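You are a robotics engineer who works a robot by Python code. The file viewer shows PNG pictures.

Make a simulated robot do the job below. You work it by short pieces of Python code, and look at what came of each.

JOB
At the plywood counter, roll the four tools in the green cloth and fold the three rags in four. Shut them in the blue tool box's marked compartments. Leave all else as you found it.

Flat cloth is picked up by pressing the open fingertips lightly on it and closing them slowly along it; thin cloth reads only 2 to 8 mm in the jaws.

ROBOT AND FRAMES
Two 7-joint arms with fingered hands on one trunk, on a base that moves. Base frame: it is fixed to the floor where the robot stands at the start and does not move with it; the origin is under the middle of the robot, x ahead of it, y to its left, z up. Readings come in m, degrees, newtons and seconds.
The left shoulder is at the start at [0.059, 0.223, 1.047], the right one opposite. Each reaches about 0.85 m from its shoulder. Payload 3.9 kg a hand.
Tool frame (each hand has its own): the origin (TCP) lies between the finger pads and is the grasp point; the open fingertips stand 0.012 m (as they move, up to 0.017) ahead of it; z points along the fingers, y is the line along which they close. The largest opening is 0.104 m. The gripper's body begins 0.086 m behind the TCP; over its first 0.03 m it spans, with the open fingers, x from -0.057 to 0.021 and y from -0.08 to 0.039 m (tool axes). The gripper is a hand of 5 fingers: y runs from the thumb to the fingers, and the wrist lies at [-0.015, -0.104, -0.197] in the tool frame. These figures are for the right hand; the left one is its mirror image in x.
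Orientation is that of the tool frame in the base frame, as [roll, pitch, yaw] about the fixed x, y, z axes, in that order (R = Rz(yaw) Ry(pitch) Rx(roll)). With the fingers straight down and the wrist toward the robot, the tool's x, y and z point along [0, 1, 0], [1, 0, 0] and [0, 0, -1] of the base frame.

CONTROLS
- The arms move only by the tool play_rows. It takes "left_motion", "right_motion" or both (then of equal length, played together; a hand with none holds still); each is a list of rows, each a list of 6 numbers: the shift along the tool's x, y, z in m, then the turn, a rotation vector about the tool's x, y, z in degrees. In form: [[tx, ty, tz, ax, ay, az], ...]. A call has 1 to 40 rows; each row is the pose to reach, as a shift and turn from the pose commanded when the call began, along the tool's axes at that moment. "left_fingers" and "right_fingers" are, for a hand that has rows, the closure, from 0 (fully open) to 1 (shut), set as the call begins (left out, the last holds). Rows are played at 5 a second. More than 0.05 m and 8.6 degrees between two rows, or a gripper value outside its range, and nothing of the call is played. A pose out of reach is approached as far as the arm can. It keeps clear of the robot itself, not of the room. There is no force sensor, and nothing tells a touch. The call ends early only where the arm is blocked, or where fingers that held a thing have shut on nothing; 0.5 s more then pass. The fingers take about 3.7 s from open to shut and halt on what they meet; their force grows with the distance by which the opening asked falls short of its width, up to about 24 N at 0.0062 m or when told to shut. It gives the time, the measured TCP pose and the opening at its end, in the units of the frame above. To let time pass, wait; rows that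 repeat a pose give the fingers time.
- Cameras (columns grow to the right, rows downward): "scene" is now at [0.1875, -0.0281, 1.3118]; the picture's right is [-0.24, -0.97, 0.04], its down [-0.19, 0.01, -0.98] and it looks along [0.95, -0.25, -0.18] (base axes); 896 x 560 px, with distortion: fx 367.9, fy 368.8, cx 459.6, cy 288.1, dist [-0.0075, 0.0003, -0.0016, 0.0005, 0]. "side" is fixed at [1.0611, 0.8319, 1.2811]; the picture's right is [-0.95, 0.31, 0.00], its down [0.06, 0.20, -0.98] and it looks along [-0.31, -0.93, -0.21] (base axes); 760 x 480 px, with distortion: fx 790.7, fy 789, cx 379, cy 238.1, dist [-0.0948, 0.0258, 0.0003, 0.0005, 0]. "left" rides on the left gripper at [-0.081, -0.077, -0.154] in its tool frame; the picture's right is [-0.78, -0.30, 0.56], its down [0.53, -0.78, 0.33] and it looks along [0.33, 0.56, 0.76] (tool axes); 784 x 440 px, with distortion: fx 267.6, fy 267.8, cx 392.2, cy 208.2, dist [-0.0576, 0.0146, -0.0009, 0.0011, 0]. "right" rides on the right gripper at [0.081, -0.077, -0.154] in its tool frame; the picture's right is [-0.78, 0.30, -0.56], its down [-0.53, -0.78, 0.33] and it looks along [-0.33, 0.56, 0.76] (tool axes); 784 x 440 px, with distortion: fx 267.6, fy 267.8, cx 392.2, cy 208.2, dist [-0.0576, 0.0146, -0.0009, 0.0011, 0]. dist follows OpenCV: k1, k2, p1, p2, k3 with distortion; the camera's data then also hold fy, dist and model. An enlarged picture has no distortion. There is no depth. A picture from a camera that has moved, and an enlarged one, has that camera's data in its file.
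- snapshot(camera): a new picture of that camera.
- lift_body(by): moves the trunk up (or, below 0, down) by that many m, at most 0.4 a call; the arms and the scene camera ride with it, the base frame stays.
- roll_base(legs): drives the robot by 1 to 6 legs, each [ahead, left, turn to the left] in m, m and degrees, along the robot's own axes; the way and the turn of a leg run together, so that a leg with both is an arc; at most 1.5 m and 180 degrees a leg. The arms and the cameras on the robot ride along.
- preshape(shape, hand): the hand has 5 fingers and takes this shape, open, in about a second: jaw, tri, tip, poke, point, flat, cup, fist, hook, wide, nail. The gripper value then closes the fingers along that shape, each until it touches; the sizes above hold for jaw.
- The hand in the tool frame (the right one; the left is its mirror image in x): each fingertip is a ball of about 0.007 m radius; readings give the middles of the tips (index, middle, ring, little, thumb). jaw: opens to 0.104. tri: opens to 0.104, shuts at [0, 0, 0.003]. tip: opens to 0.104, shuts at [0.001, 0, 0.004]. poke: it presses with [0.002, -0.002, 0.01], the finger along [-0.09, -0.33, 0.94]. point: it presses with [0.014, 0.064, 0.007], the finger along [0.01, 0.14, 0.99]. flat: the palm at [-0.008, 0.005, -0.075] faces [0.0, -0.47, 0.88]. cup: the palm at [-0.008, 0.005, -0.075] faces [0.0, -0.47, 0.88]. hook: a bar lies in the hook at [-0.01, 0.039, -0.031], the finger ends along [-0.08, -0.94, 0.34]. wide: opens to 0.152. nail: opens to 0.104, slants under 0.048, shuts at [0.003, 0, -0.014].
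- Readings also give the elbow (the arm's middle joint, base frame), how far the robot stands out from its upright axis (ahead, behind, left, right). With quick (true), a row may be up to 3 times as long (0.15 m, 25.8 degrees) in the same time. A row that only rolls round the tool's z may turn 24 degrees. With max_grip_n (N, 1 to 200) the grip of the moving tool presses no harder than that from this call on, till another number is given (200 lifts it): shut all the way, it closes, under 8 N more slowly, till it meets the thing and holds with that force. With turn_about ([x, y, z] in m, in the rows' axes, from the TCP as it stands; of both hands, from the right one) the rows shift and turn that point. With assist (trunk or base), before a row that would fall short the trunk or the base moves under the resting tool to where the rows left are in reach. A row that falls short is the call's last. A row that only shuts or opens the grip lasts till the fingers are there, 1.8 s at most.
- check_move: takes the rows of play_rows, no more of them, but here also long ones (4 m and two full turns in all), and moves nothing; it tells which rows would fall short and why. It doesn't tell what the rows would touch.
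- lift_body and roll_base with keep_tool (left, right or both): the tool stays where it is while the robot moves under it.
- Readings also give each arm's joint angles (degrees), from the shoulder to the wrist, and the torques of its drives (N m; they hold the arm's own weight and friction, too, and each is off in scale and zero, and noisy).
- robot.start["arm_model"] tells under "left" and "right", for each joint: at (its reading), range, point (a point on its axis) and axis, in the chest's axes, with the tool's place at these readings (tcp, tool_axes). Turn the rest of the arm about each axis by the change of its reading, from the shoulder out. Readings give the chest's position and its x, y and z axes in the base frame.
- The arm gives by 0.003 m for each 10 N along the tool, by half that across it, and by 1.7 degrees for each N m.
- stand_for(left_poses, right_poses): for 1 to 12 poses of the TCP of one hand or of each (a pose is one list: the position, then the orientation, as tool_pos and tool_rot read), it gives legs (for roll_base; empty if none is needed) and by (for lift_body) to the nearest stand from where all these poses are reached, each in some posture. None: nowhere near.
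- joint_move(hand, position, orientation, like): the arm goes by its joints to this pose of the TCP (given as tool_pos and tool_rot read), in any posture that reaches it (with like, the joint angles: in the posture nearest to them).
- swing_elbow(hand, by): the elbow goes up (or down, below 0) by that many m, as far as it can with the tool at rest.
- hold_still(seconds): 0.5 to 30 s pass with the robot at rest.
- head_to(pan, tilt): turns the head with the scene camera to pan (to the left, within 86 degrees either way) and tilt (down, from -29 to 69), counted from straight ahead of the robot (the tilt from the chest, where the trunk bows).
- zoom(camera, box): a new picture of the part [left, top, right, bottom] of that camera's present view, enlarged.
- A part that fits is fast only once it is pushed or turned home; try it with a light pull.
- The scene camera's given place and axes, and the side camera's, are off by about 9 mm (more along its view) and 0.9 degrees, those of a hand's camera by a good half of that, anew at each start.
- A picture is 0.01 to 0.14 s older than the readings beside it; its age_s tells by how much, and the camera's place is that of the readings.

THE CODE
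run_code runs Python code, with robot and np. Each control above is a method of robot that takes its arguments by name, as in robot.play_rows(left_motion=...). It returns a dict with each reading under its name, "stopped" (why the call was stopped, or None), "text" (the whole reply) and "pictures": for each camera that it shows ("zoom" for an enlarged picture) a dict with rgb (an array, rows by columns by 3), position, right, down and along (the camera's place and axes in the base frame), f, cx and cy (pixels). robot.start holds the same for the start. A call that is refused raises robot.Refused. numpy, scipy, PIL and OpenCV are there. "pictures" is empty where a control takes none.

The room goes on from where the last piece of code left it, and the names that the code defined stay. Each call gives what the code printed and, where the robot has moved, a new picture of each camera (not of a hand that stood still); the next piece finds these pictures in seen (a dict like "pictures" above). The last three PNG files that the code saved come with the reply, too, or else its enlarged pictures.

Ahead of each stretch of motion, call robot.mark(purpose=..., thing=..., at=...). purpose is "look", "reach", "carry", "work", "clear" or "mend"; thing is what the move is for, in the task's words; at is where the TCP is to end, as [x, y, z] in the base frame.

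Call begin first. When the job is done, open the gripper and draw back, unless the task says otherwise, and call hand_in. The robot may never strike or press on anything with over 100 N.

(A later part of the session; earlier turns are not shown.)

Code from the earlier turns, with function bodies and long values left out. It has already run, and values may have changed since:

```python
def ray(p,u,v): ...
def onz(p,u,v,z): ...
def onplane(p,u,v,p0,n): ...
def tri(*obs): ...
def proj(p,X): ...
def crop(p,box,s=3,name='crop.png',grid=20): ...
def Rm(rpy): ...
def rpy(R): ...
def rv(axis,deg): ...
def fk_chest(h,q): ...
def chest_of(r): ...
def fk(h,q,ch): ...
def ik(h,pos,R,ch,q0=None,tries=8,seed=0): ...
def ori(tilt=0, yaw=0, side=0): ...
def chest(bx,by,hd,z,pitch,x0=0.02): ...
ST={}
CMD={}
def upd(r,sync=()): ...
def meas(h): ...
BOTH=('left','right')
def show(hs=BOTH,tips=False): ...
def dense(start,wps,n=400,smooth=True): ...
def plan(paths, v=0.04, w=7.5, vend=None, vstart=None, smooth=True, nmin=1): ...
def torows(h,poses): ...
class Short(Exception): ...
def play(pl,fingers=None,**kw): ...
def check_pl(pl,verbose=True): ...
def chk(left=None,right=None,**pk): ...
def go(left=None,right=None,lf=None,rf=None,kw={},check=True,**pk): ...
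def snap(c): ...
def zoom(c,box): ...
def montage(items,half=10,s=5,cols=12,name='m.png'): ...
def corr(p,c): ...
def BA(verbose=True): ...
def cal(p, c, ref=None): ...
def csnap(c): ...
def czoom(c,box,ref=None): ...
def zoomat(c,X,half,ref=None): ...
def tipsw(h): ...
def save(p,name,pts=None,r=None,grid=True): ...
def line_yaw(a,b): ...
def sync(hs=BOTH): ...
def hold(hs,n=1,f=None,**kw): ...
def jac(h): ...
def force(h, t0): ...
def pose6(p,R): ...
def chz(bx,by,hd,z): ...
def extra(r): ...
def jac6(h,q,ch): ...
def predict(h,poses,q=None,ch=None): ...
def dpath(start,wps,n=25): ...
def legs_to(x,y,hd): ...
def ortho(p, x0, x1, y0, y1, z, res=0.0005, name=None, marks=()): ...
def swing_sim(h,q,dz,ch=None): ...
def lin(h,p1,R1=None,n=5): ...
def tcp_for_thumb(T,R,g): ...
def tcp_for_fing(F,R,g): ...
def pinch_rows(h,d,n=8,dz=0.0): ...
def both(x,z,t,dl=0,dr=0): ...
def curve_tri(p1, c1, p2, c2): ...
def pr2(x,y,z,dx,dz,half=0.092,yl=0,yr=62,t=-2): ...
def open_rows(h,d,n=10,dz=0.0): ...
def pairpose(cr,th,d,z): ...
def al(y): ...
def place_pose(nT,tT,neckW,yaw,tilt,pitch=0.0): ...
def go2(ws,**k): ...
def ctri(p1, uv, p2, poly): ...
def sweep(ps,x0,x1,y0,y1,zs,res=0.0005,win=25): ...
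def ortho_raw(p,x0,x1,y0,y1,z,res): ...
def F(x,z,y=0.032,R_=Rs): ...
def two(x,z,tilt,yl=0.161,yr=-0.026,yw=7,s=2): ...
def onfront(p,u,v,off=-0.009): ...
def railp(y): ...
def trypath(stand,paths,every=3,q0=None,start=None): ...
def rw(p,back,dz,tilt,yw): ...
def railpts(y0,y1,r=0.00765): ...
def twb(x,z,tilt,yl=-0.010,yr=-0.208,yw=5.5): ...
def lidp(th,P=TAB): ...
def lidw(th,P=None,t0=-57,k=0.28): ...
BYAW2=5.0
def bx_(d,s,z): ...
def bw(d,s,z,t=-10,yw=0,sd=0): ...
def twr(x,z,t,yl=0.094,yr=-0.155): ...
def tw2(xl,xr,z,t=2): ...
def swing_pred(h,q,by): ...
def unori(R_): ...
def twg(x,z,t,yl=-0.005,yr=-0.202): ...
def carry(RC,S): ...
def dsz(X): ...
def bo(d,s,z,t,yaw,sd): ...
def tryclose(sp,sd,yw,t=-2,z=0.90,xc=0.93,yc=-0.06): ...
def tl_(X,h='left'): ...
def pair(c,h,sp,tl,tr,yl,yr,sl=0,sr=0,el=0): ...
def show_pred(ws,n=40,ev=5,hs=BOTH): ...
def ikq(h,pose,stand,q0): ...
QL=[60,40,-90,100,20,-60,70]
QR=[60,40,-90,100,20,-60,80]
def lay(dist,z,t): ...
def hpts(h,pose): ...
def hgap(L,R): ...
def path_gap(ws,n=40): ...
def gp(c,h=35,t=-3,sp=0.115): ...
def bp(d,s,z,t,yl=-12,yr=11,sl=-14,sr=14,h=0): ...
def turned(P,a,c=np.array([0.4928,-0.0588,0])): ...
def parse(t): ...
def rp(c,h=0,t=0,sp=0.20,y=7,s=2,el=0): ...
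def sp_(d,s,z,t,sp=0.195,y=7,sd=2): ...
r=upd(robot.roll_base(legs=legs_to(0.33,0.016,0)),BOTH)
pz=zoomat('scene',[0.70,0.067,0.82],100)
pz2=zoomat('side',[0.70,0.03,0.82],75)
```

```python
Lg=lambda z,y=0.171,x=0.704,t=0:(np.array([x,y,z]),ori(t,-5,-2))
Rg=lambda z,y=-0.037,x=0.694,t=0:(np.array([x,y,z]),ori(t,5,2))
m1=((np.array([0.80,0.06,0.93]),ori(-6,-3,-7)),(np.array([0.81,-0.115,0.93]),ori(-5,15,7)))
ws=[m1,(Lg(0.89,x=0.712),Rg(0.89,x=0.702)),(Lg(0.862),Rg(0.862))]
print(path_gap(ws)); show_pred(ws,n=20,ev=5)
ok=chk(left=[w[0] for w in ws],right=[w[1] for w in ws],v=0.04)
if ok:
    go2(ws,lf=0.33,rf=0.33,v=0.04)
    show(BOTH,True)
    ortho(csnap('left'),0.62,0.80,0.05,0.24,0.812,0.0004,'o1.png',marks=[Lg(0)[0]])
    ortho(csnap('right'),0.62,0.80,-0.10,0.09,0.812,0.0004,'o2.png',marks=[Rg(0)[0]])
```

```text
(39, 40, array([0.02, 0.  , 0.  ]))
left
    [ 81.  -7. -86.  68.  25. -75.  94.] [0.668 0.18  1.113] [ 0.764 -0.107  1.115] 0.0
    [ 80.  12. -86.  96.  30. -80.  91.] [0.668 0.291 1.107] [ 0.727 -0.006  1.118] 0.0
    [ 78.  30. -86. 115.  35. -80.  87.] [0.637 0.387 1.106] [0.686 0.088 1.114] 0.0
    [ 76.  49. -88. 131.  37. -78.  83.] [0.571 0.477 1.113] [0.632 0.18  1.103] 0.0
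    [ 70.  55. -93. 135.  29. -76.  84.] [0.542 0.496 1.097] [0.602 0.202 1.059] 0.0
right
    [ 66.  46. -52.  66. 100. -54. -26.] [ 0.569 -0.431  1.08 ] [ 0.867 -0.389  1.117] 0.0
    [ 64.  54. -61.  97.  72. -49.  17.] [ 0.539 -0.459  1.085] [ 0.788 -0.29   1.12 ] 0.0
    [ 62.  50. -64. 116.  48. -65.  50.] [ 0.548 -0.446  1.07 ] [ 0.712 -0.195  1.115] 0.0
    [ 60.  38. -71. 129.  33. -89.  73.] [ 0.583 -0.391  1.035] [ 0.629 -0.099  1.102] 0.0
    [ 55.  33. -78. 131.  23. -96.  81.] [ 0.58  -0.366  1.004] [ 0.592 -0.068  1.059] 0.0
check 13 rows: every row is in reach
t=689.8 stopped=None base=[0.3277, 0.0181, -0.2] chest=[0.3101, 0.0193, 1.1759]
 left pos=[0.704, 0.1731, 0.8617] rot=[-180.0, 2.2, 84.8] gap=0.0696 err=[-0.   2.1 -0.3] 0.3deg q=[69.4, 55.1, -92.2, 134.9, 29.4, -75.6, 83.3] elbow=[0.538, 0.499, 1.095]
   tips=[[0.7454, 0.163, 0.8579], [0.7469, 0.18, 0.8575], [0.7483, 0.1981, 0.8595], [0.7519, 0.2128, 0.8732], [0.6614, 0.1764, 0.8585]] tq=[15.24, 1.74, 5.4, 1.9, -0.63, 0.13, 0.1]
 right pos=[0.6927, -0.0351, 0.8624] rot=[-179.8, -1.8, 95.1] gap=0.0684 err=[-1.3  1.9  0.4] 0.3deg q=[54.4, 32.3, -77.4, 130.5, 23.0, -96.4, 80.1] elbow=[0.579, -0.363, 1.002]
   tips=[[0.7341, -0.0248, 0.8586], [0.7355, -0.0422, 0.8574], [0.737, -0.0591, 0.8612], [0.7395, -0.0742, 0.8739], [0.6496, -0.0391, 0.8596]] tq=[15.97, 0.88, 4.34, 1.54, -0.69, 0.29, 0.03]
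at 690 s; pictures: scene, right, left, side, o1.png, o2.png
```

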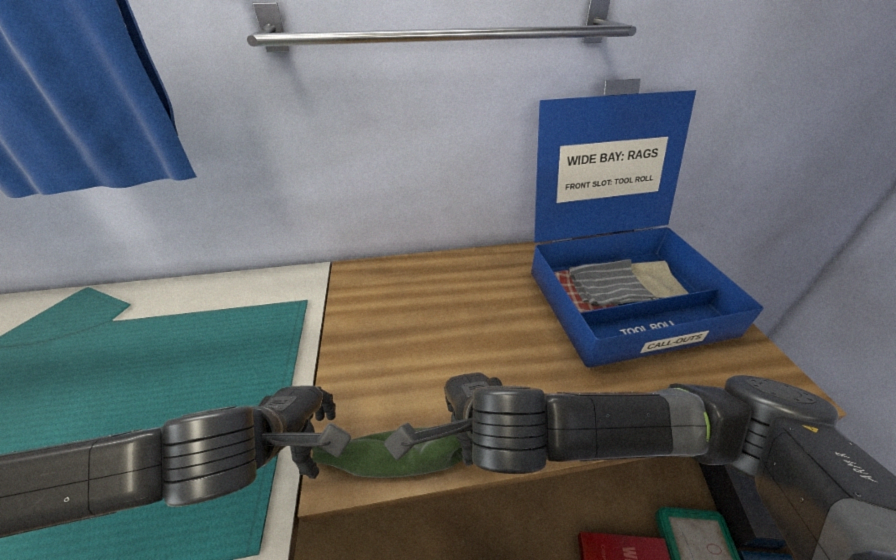

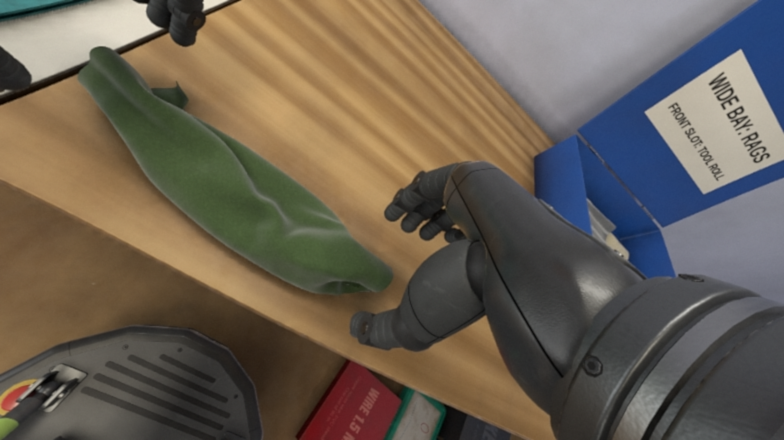

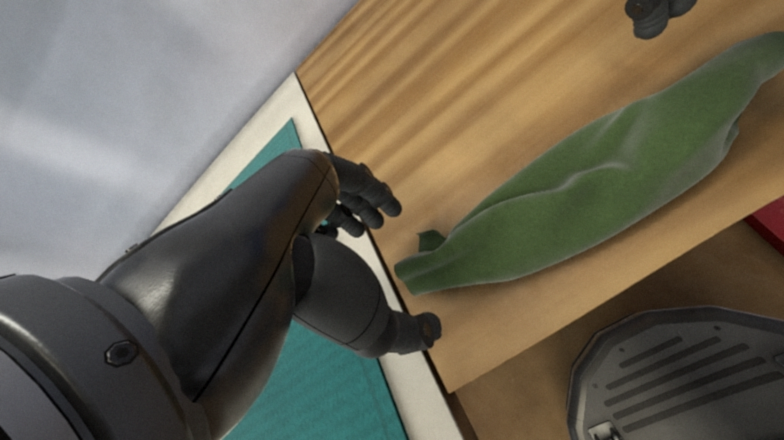

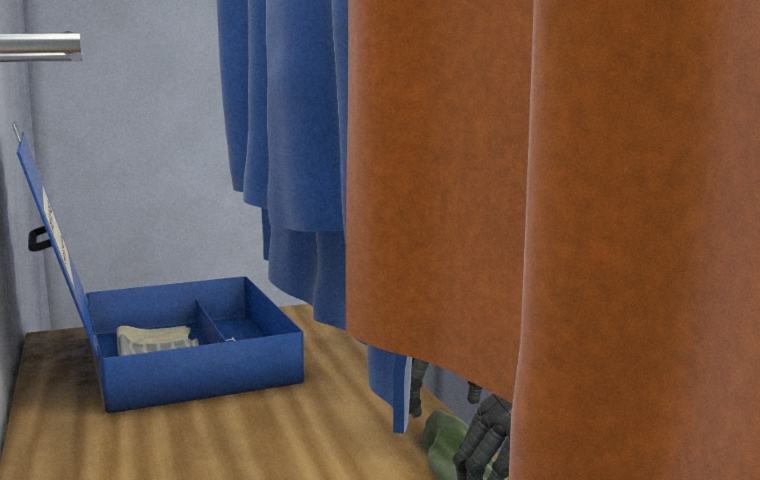

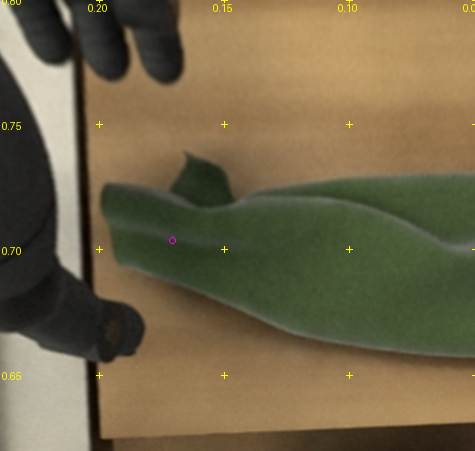

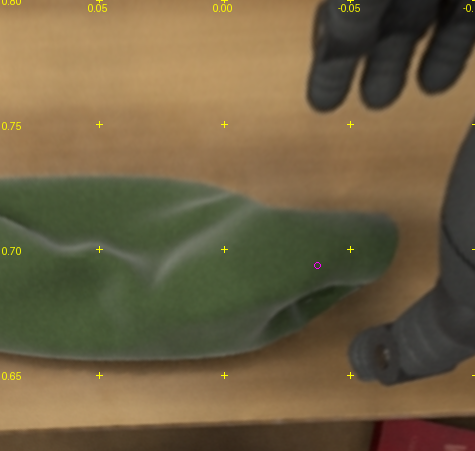

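```python
go2([(Lg(0.8108,0.169,0.708),Rg(0.8108,-0.036,0.696))],v=0.014,vend=0.005)
show(BOTH,True)
pz=czoom('left',[330,170,560,380]); save(pz,'z1.png')
pz=czoom('right',[230,170,460,380]); save(pz,'z2.png')
```

```text
t=691.3 stopped=None base=[0.3277, 0.0181, -0.2] chest=[0.3095, 0.0191, 1.1759]
 left pos=[0.7082, 0.1703, 0.8123] rot=[179.7, 2.2, 84.8] gap=0.0692 err=[0.2 1.3 1.5] 0.4deg q=[64.5, 52.8, -96.1, 129.2, 21.2, -70.9, 85.7] elbow=[0.538, 0.49, 1.074]
   tips=[[0.7496, 0.1602, 0.8088], [0.7511, 0.1772, 0.8083], [0.7525, 0.1953, 0.8103], [0.756, 0.21, 0.8241], [0.6656, 0.1736, 0.8089]] tq=[12.11, 3.18, 4.04, 2.6, -0.35, -0.03, 0.06]
 right pos=[0.6952, -0.0347, 0.8122] rot=[-179.9, -1.8, 95.2] gap=0.0684 err=[-0.8  1.3  1.4] 0.3deg q=[50.6, 33.0, -82.0, 125.2, 16.4, -89.2, 81.0] elbow=[0.564, -0.366, 0.987]
   tips=[[0.7366, -0.0243, 0.8084], [0.738, -0.0417, 0.8073], [0.7396, -0.0587, 0.8111], [0.7421, -0.0737, 0.8238], [0.6521, -0.0387, 0.8094]] tq=[13.79, 1.19, 3.85, 1.81, -0.67, 0.18, 0.1]
at 691 s; pictures: scene, right, left, side, z1.png, z2.png
```

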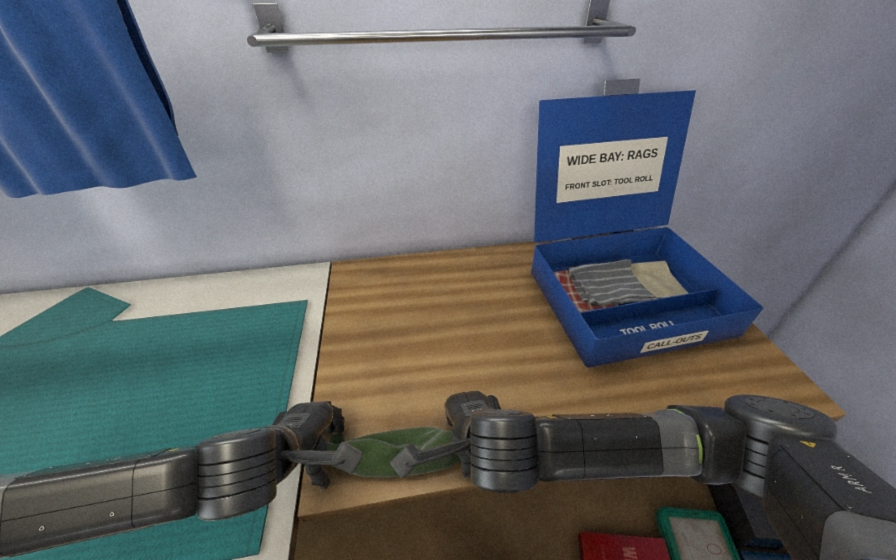

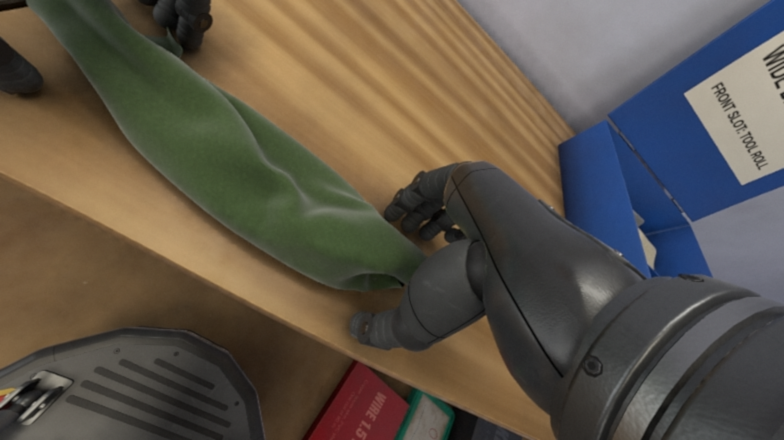

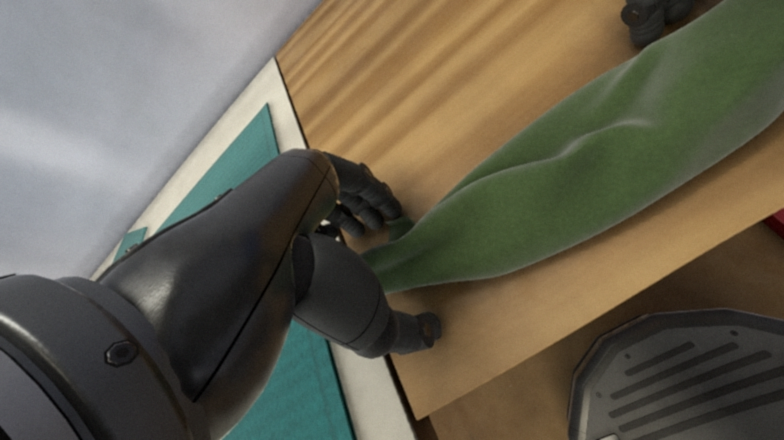

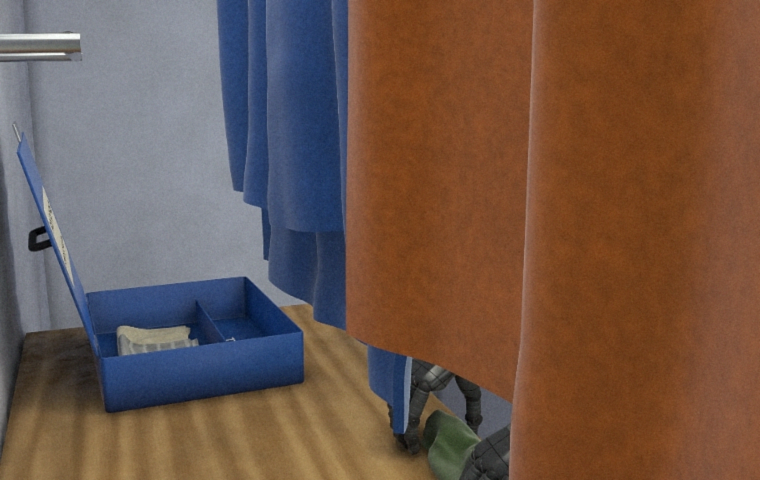

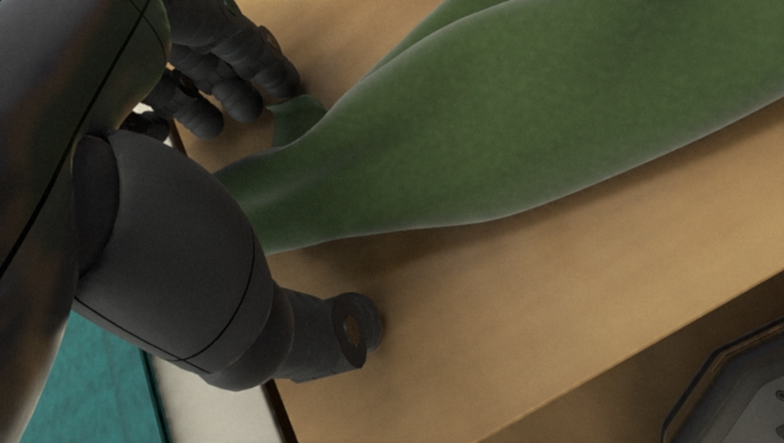

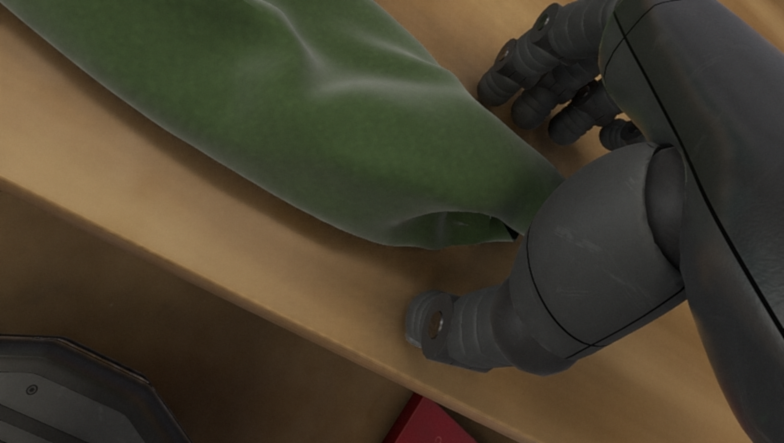

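```python
play({'left':lin('left',[0.708,0.1655,0.8108],None,10),'right':lin('right',[0.696,-0.033,0.8108],None,10)},{'left':1.0,'right':1.0},max_grip_n=18)
if max(ST['left_finger_gap'],ST['right_finger_gap'])>0.004: hold(BOTH,1,1.0,max_grip_n=18)
show(BOTH,True)
pz=czoom('left',[330,170,560,380]); save(pz,'z1.png')
pz=czoom('right',[230,170,460,380]); save(pz,'z2.png')
```

```text
t=696.9 stopped=None base=[0.3277, 0.0181, -0.2] chest=[0.3091, 0.0192, 1.1758]
 left pos=[0.7078, 0.1675, 0.8133] rot=[179.9, 2.2, 84.8] gap=0.0 err=[-0.2  2.   2.5] 0.3deg q=[64.6, 52.3, -95.9, 129.2, 21.6, -71.5, 85.7] elbow=[0.541, 0.488, 1.073]
   tips=[[0.7122, 0.1615, 0.8078], [0.7133, 0.1779, 0.8093], [0.71, 0.1945, 0.8112], [0.7134, 0.2093, 0.8235], [0.6996, 0.1675, 0.808]] tq=[11.98, 2.42, 4.08, 2.07, -0.32, 0.28, 0.07]
 right pos=[0.6949, -0.0324, 0.8129] rot=[-179.8, -1.8, 95.1] gap=0.0 err=[-1.1  0.6  2.1] 0.3deg q=[50.6, 32.5, -81.9, 125.1, 16.5, -89.6, 81.0] elbow=[0.565, -0.364, 0.986]
   tips=[[0.7006, -0.0251, 0.808], [0.6992, -0.043, 0.8082], [0.6966, -0.0611, 0.8117], [0.7005, -0.0738, 0.8242], [0.6869, -0.0332, 0.8091]] tq=[13.96, 0.63, 3.32, 1.57, -0.41, 0.25, 0.08]
at 697 s; pictures: scene, right, left, side, z1.png, z2.png
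```

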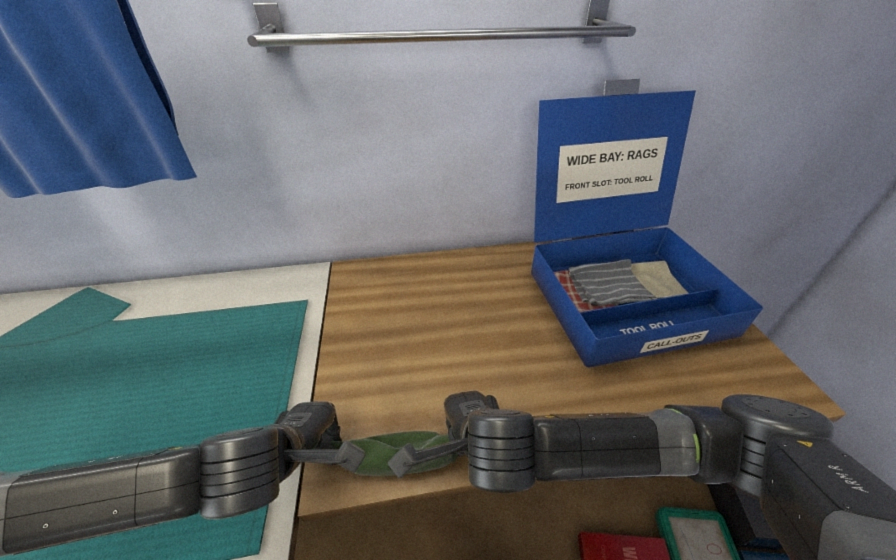

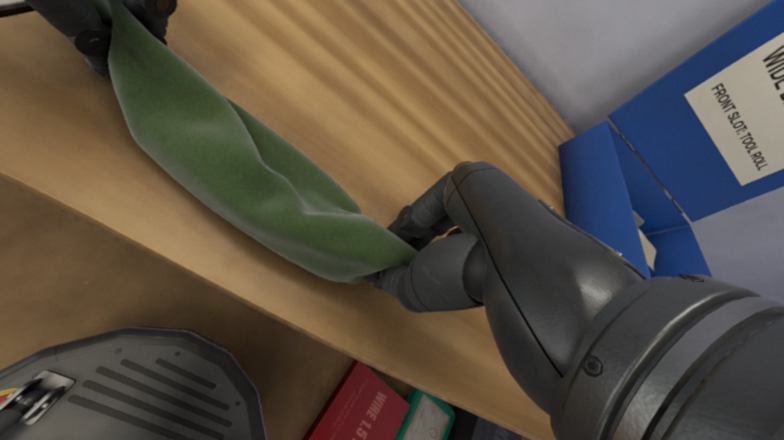

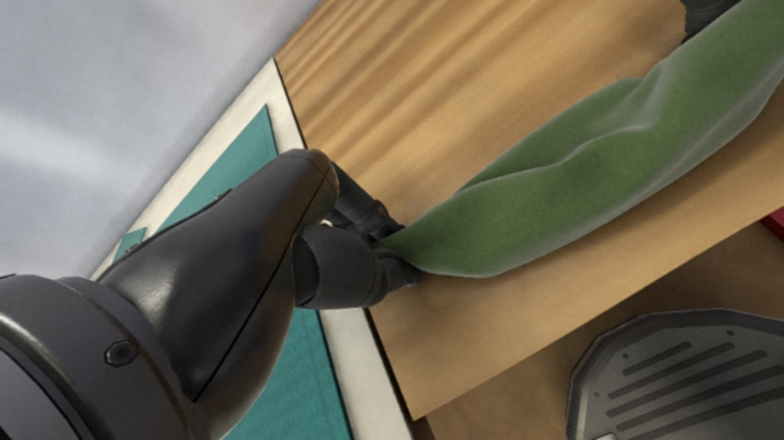

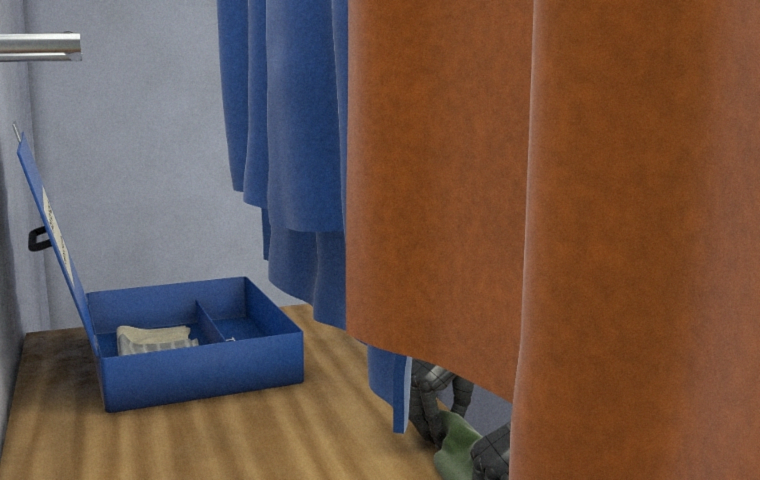

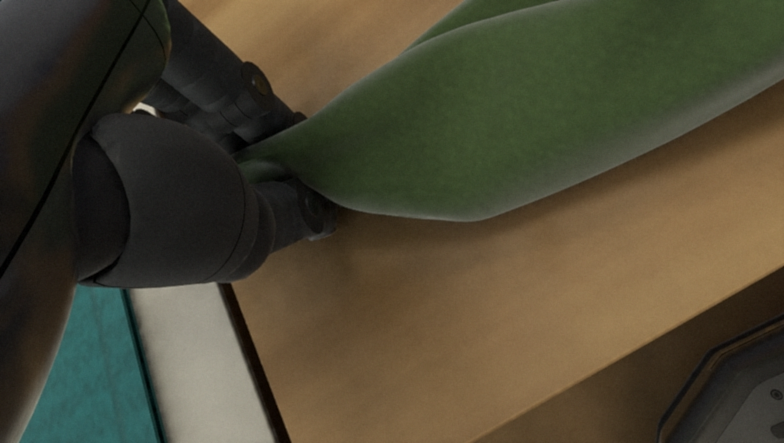

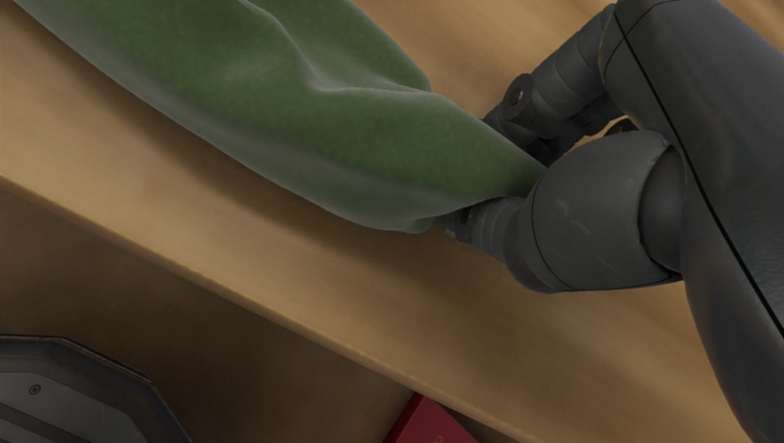

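```python
robot.mark(purpose='carry',thing='tool roll',at=list(map(float,bx_(0.05,0.178,0.83))))
ws=[((np.array([0.708,0.163,0.832]),ori(0,-6,-2)),(np.array([0.699,-0.030,0.832]),ori(0,6,2))),
    rp([0.722,0.066,0.868],-1,-3,0.190,7,2.5)]
print(path_gap(ws))
go2(ws,v=0.009,vstart=0.004,vend=0.006)
show(BOTH,False)
pz=czoom('left',[330,20,784,380]); save(pz,'z1.png')
pz=czoom('right',[20,0,480,380]); save(pz,'z2.png')
pz2=zoomat('side',[0.72,0.0,0.85],110); save(pz2,'z3.png')
```

```text
(14, 40, array([0.007, 0.   , 0.   ]))
t=699.7 stopped=None base=[0.3277, 0.0181, -0.2] chest=[0.3104, 0.0191, 1.1762]
 left pos=[0.7241, 0.1612, 0.8669] rot=[177.2, 2.5, 81.9] gap=0.0 err=[ 0.4  0.2 -1.1] 0.2deg q=[69.8, 53.5, -91.6, 132.4, 28.0, -72.7, 81.0] elbow=[0.545, 0.493, 1.095]
 right pos=[0.7201, -0.0295, 0.867] rot=[177.0, -2.3, 96.2] gap=0.0 err=[-0.2 -0.5 -1. ] 0.2deg q=[56.0, 32.2, -77.6, 127.3, 21.4, -92.2, 78.5] elbow=[0.584, -0.363, 1.009]
at 700 s; pictures: scene, right, left, side, z1.png, z2.png, z3.png
```

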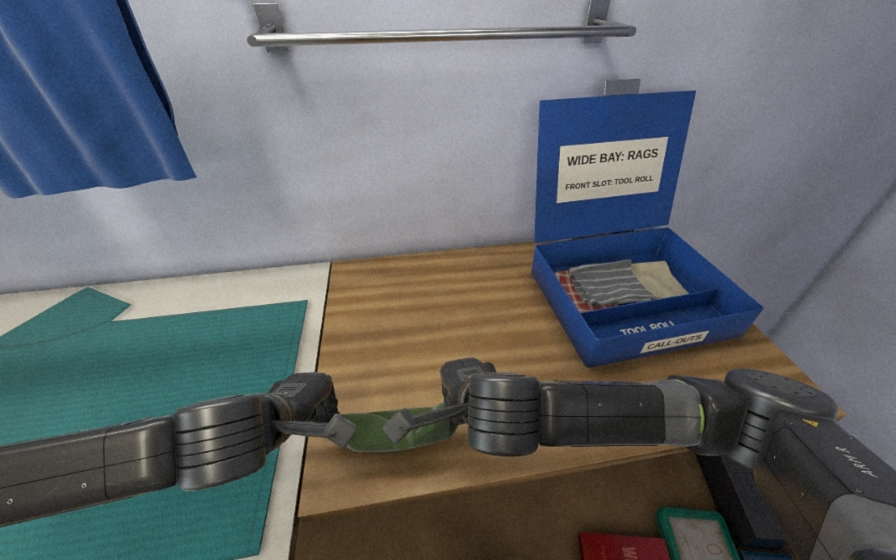

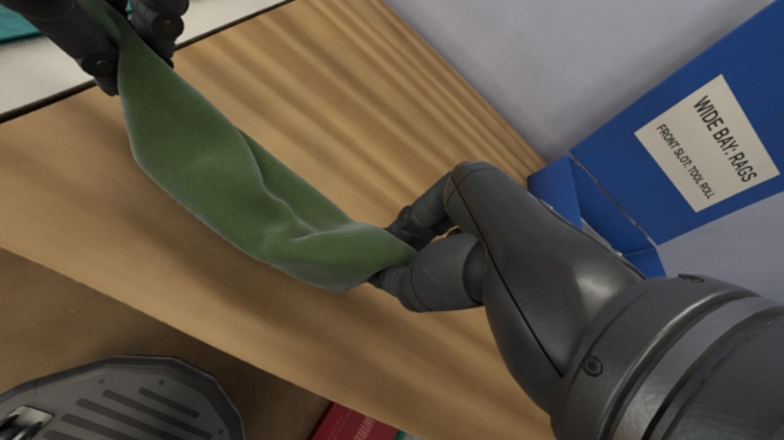

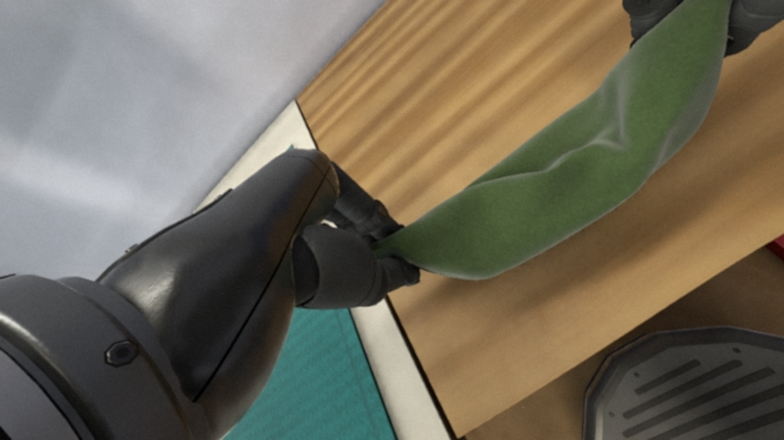

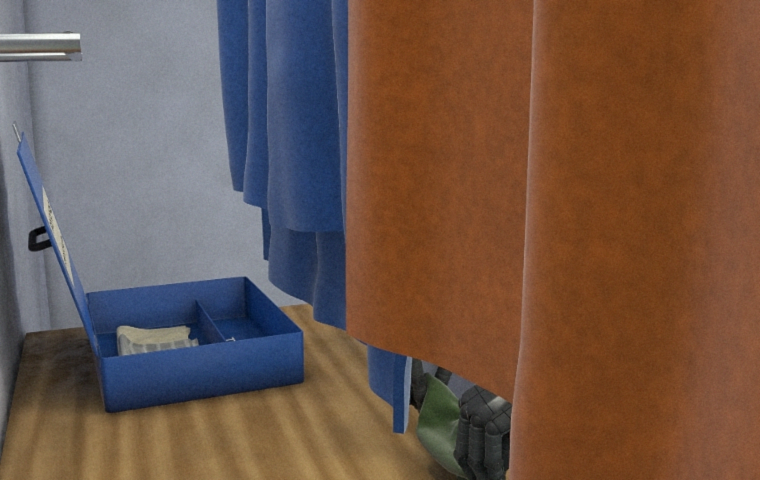

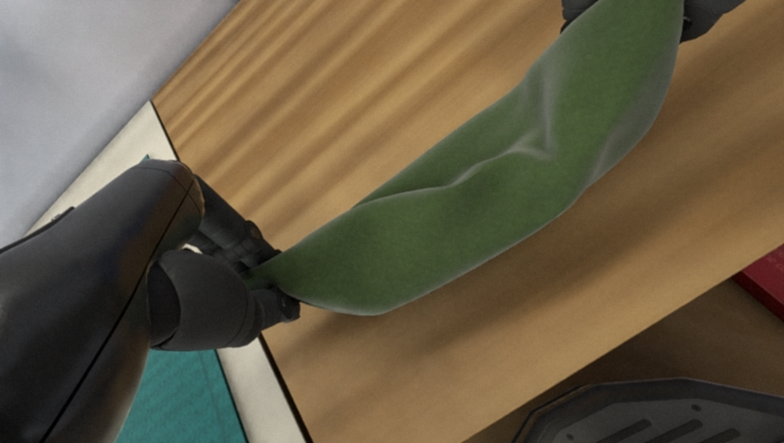

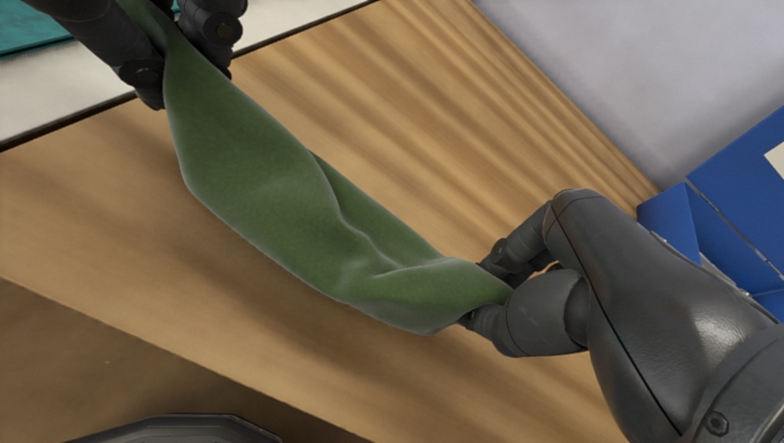

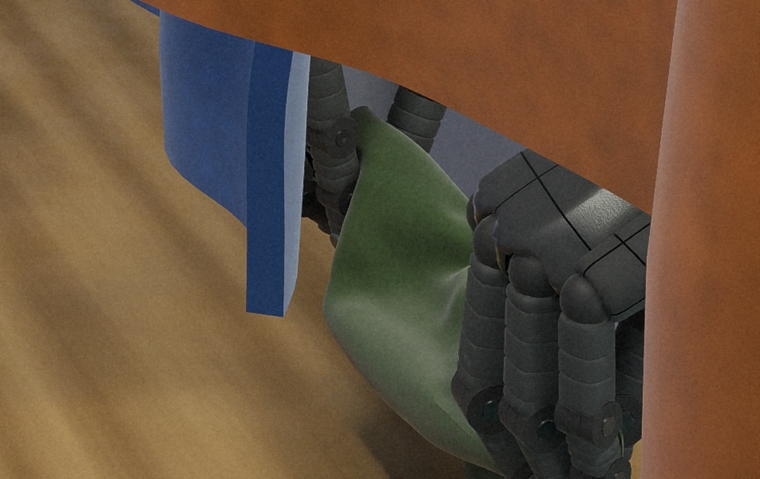

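```python
ws=[rp([0.76,0.058,0.91],2,-5,0.190,7,3),rp([0.81,0.035,0.965],8,-7,0.190,7,3)]
print(path_gap(ws)); 
go2(ws,v=0.02,vstart=0.008,vend=0.008)
show(BOTH,False)
pz=zoomat('scene',[0.76,0.05,0.88],130); save(pz,'z1.png')
pz2=zoomat('side',[0.81,0.035,0.93],110); save(pz2,'z3.png')
```

```text
(0, 40, array([0.011, 0.   , 0.   ]))
t=703.0 stopped=None base=[0.3277, 0.0181, -0.2] chest=[0.3109, 0.0188, 1.1768]
 left pos=[0.7968, 0.13, 0.9641] rot=[172.9, 3.0, 90.4] gap=0.0 err=[ 0.   0.9 -0.9] 0.2deg q=[82.1, 42.6, -84.5, 124.2, 39.7, -84.3, 83.8] elbow=[0.601, 0.449, 1.133]
 right pos=[0.8227, -0.0589, 0.9636] rot=[172.9, -3.1, 105.5] gap=0.0 err=[-0.5  0.2 -1.4] 0.2deg q=[68.3, 37.9, -67.1, 116.3, 40.9, -77.7, 57.6] elbow=[0.599, -0.392, 1.074]
at 703 s; pictures: scene, right, left, side, z1.png, z3.png
```

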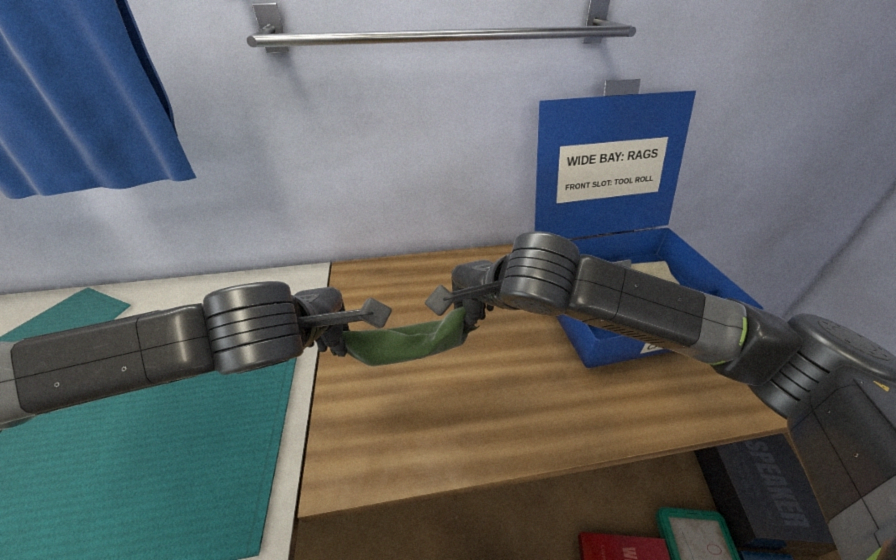

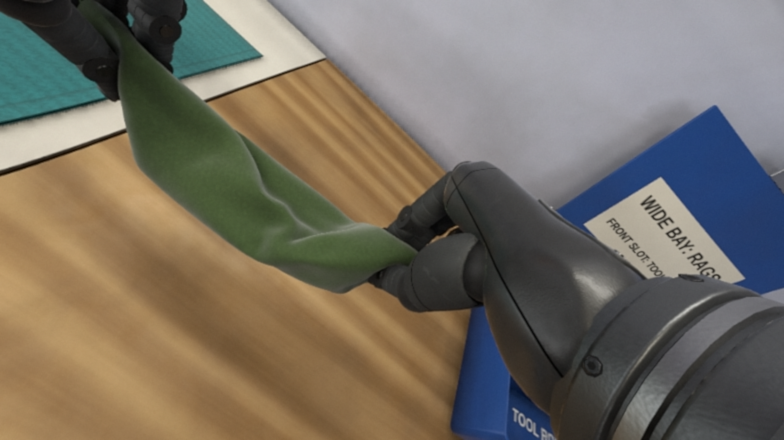

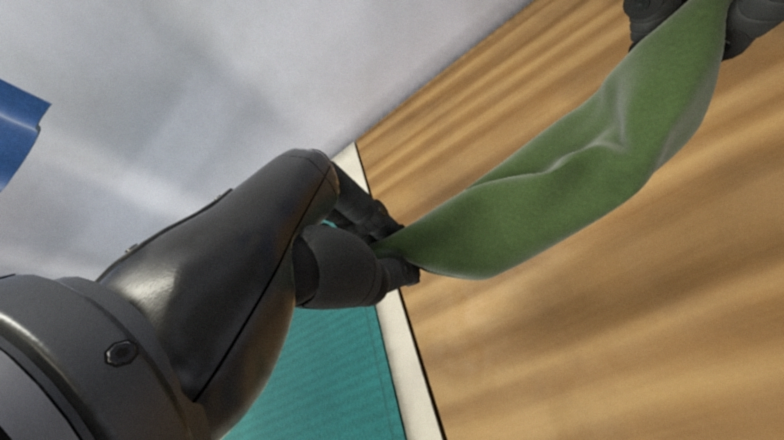

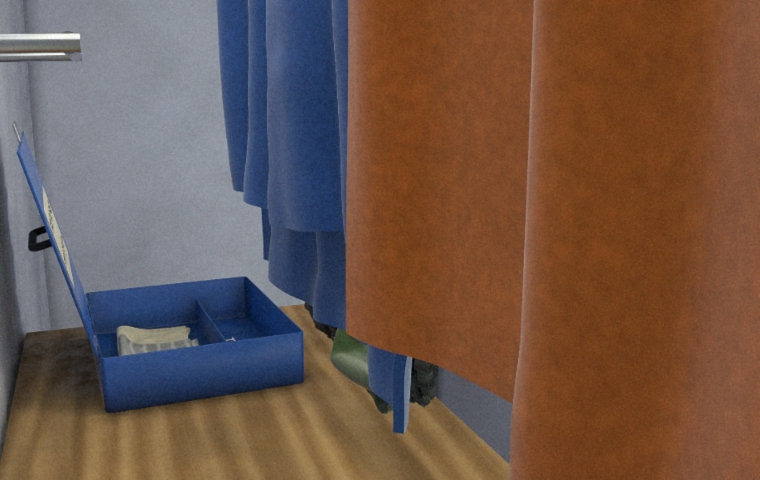

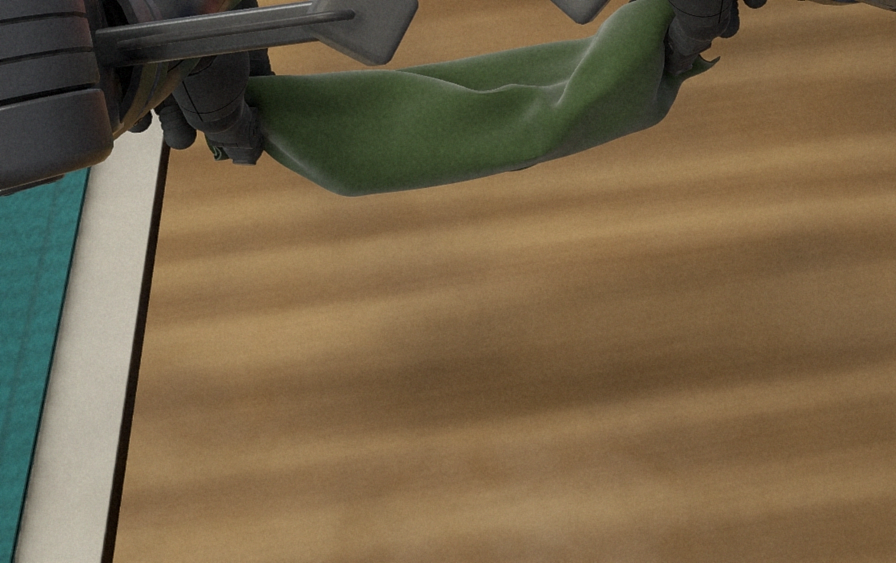

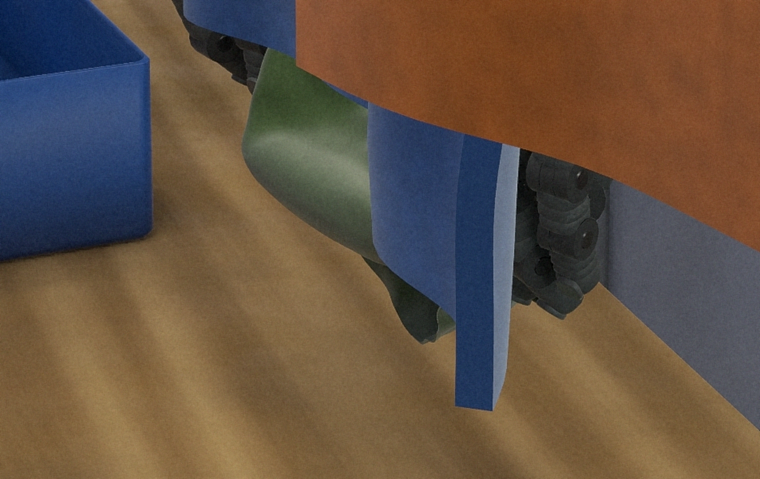

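```python
STD=(0.485,-0.06,-20)
def via_stand(P,st):
    b=ST['robot x, y, heading']; Rz=rv([0,0,1],b[2]-st[2])
    return (np.array([b[0],b[1],0])+Rz@(P[0]-np.array([st[0],st[1],0])),Rz@P[1])
T=sp_(0.07,0.165,0.972,-13,0.190,7,3)
Tn=tuple(via_stand(P,STD) for P in T); print(Tn[0][0],Tn[1][0],unori(Tn[0][1]),unori(Tn[1][1]))
cn=(Tn[0][0]+Tn[1][0])/2
ws=[rp([0.826,-0.09,0.97],16,-10,0.190,7,3),Tn]
show_pred(ws,n=20,ev=10)
pl_=plan({'left':[w[0] for w in ws],'right':[w[1] for w in ws]},v=0.025,vstart=0.008,vend=0.008)
print(np.round([np.linalg.norm(a[0]-b[0]) for a,b in zip(pl_['left'],pl_['right'])],4))
if check_pl(pl_):
    play(pl_); show(BOTH,False)
```

```text
[ 0.8101 -0.1225  0.972 ] [ 0.8898 -0.295   0.972 ] [-13.   17.8  -3. ] [-13.   31.8   3. ]
left
    [ 82.  42. -84. 124.  40. -85.  84.] [0.604 0.448 1.132] [0.669 0.152 1.147] 0.0
    [  83.   14.  -87.  110.   35. -101.   99.] [0.67  0.301 1.125] [ 0.661 -0.001  1.145] 0.0
    [  84.  -11.  -88.   83.   32. -106.  104.] [0.664 0.16  1.129] [ 0.664 -0.143  1.14 ] 0.0
right
    [ 68.  38. -67. 116.  41. -78.  57.] [ 0.599 -0.391  1.075] [ 0.707 -0.117  1.147] 0.0
    [ 66.  58. -62. 110.  60. -55.  30.] [ 0.522 -0.471  1.101] [ 0.737 -0.262  1.145] 0.0
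    [ 64.  64. -58.  91.  91. -47. -13.] [ 0.493 -0.49   1.112] [ 0.779 -0.393  1.14 ] 0.0
[0.1898 0.1895 0.1892 0.1889 0.1888 0.1888 0.1888 0.1889 0.1891 0.1894 0.1898 0.19  ]
check 12 rows: every row is in reach
t=706.7 stopped=None base=[0.3277, 0.0181, -0.2] chest=[0.3112, 0.0156, 1.1762]
 left pos=[0.81, -0.1234, 0.9716] rot=[167.1, 3.0, 106.9] gap=0.0 err=[-0.1 -0.9 -0.4] 0.3deg q=[86.1, -10.3, -90.2, 84.3, 35.5, -104.5, 106.4] elbow=[0.667, 0.163, 1.142]
 right pos=[0.8899, -0.295, 0.9715] rot=[167.3, -2.9, 122.4] gap=0.0 err=[ 0.1  0.  -0.5] 0.3deg q=[64.6, 64.0, -58.4, 91.5, 90.0, -48.0, -11.5] elbow=[0.494, -0.492, 1.111]
at 707 s; pictures: scene, right, left, side
```

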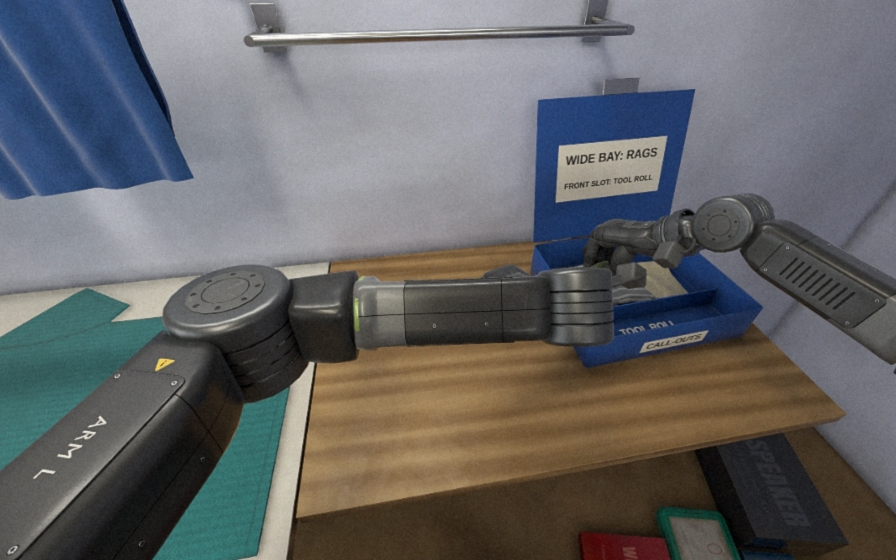

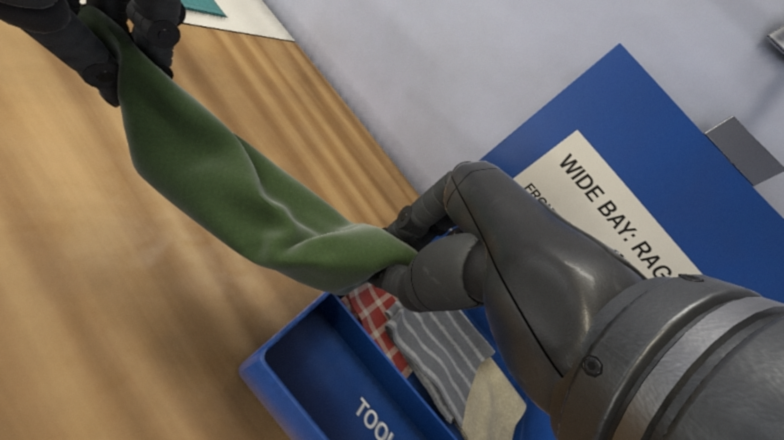

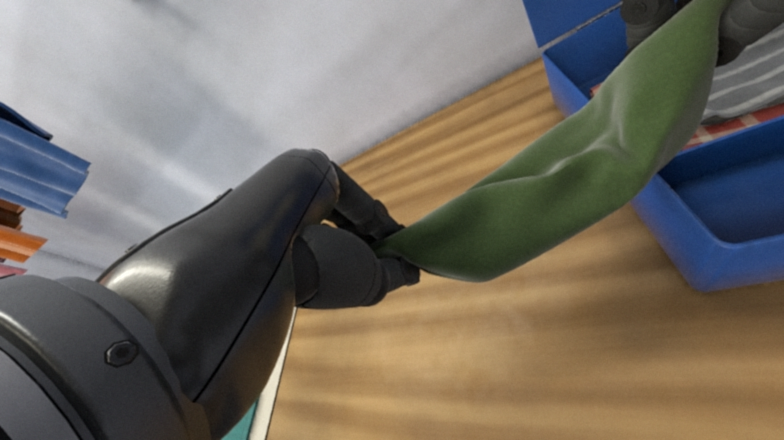

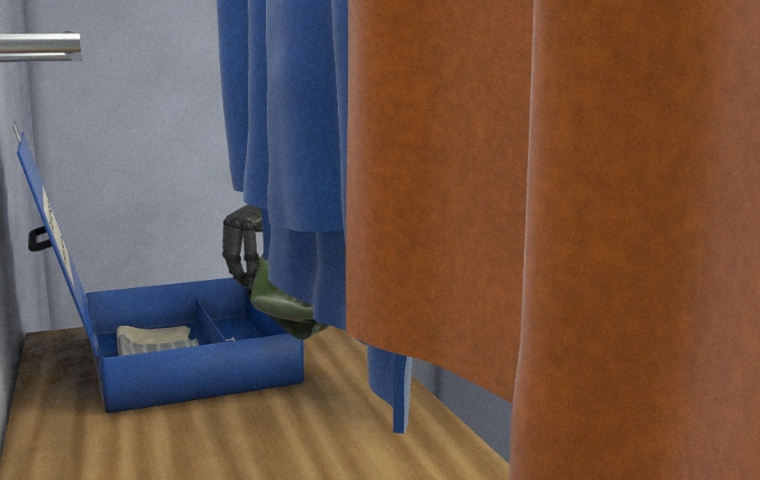

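```python
pz2=zoomat('side',cn-[0,0,0.03],90); save(pz2,'z2.png')
r=upd(robot.roll_base(legs=legs_to(*STD)),BOTH); print(r['stopped'])
show(BOTH,False)
print(dsz(CMD['left'][0]),dsz(CMD['right'][0]),unori(CMD['left'][1]),unori(CMD['right'][1]))
pz2=zoomat('side',bx_(0.07,0.16,0.91),90); save(pz2,'z3.png')
```

```text
None
t=708.9 stopped=None base=[0.484, -0.0531, -19.9] chest=[0.467, -0.055, 1.1762]
 left pos=[0.8887, -0.355, 0.9717] rot=[167.1, 3.0, 87.1] gap=0.0 err=[0. 0. 0.] 0.0deg q=[86.1, -10.3, -90.2, 84.4, 35.5, -104.6, 106.4] elbow=[0.851, -0.037, 1.142]
 right pos=[0.9057, -0.5435, 0.9717] rot=[167.2, -2.9, 102.6] gap=0.0 err=[0. 0. 0.] 0.0deg q=[64.6, 64.1, -58.4, 91.6, 90.0, -48.0, -11.5] elbow=[0.467, -0.594, 1.111]
[0.0676 0.0691 0.9717] [0.0681 0.2583 0.9717] [-12.9  -2.2  -3.1] [-12.8  11.9   3. ]
at 709 s; pictures: scene, right, left, side, z2.png, z3.png
```

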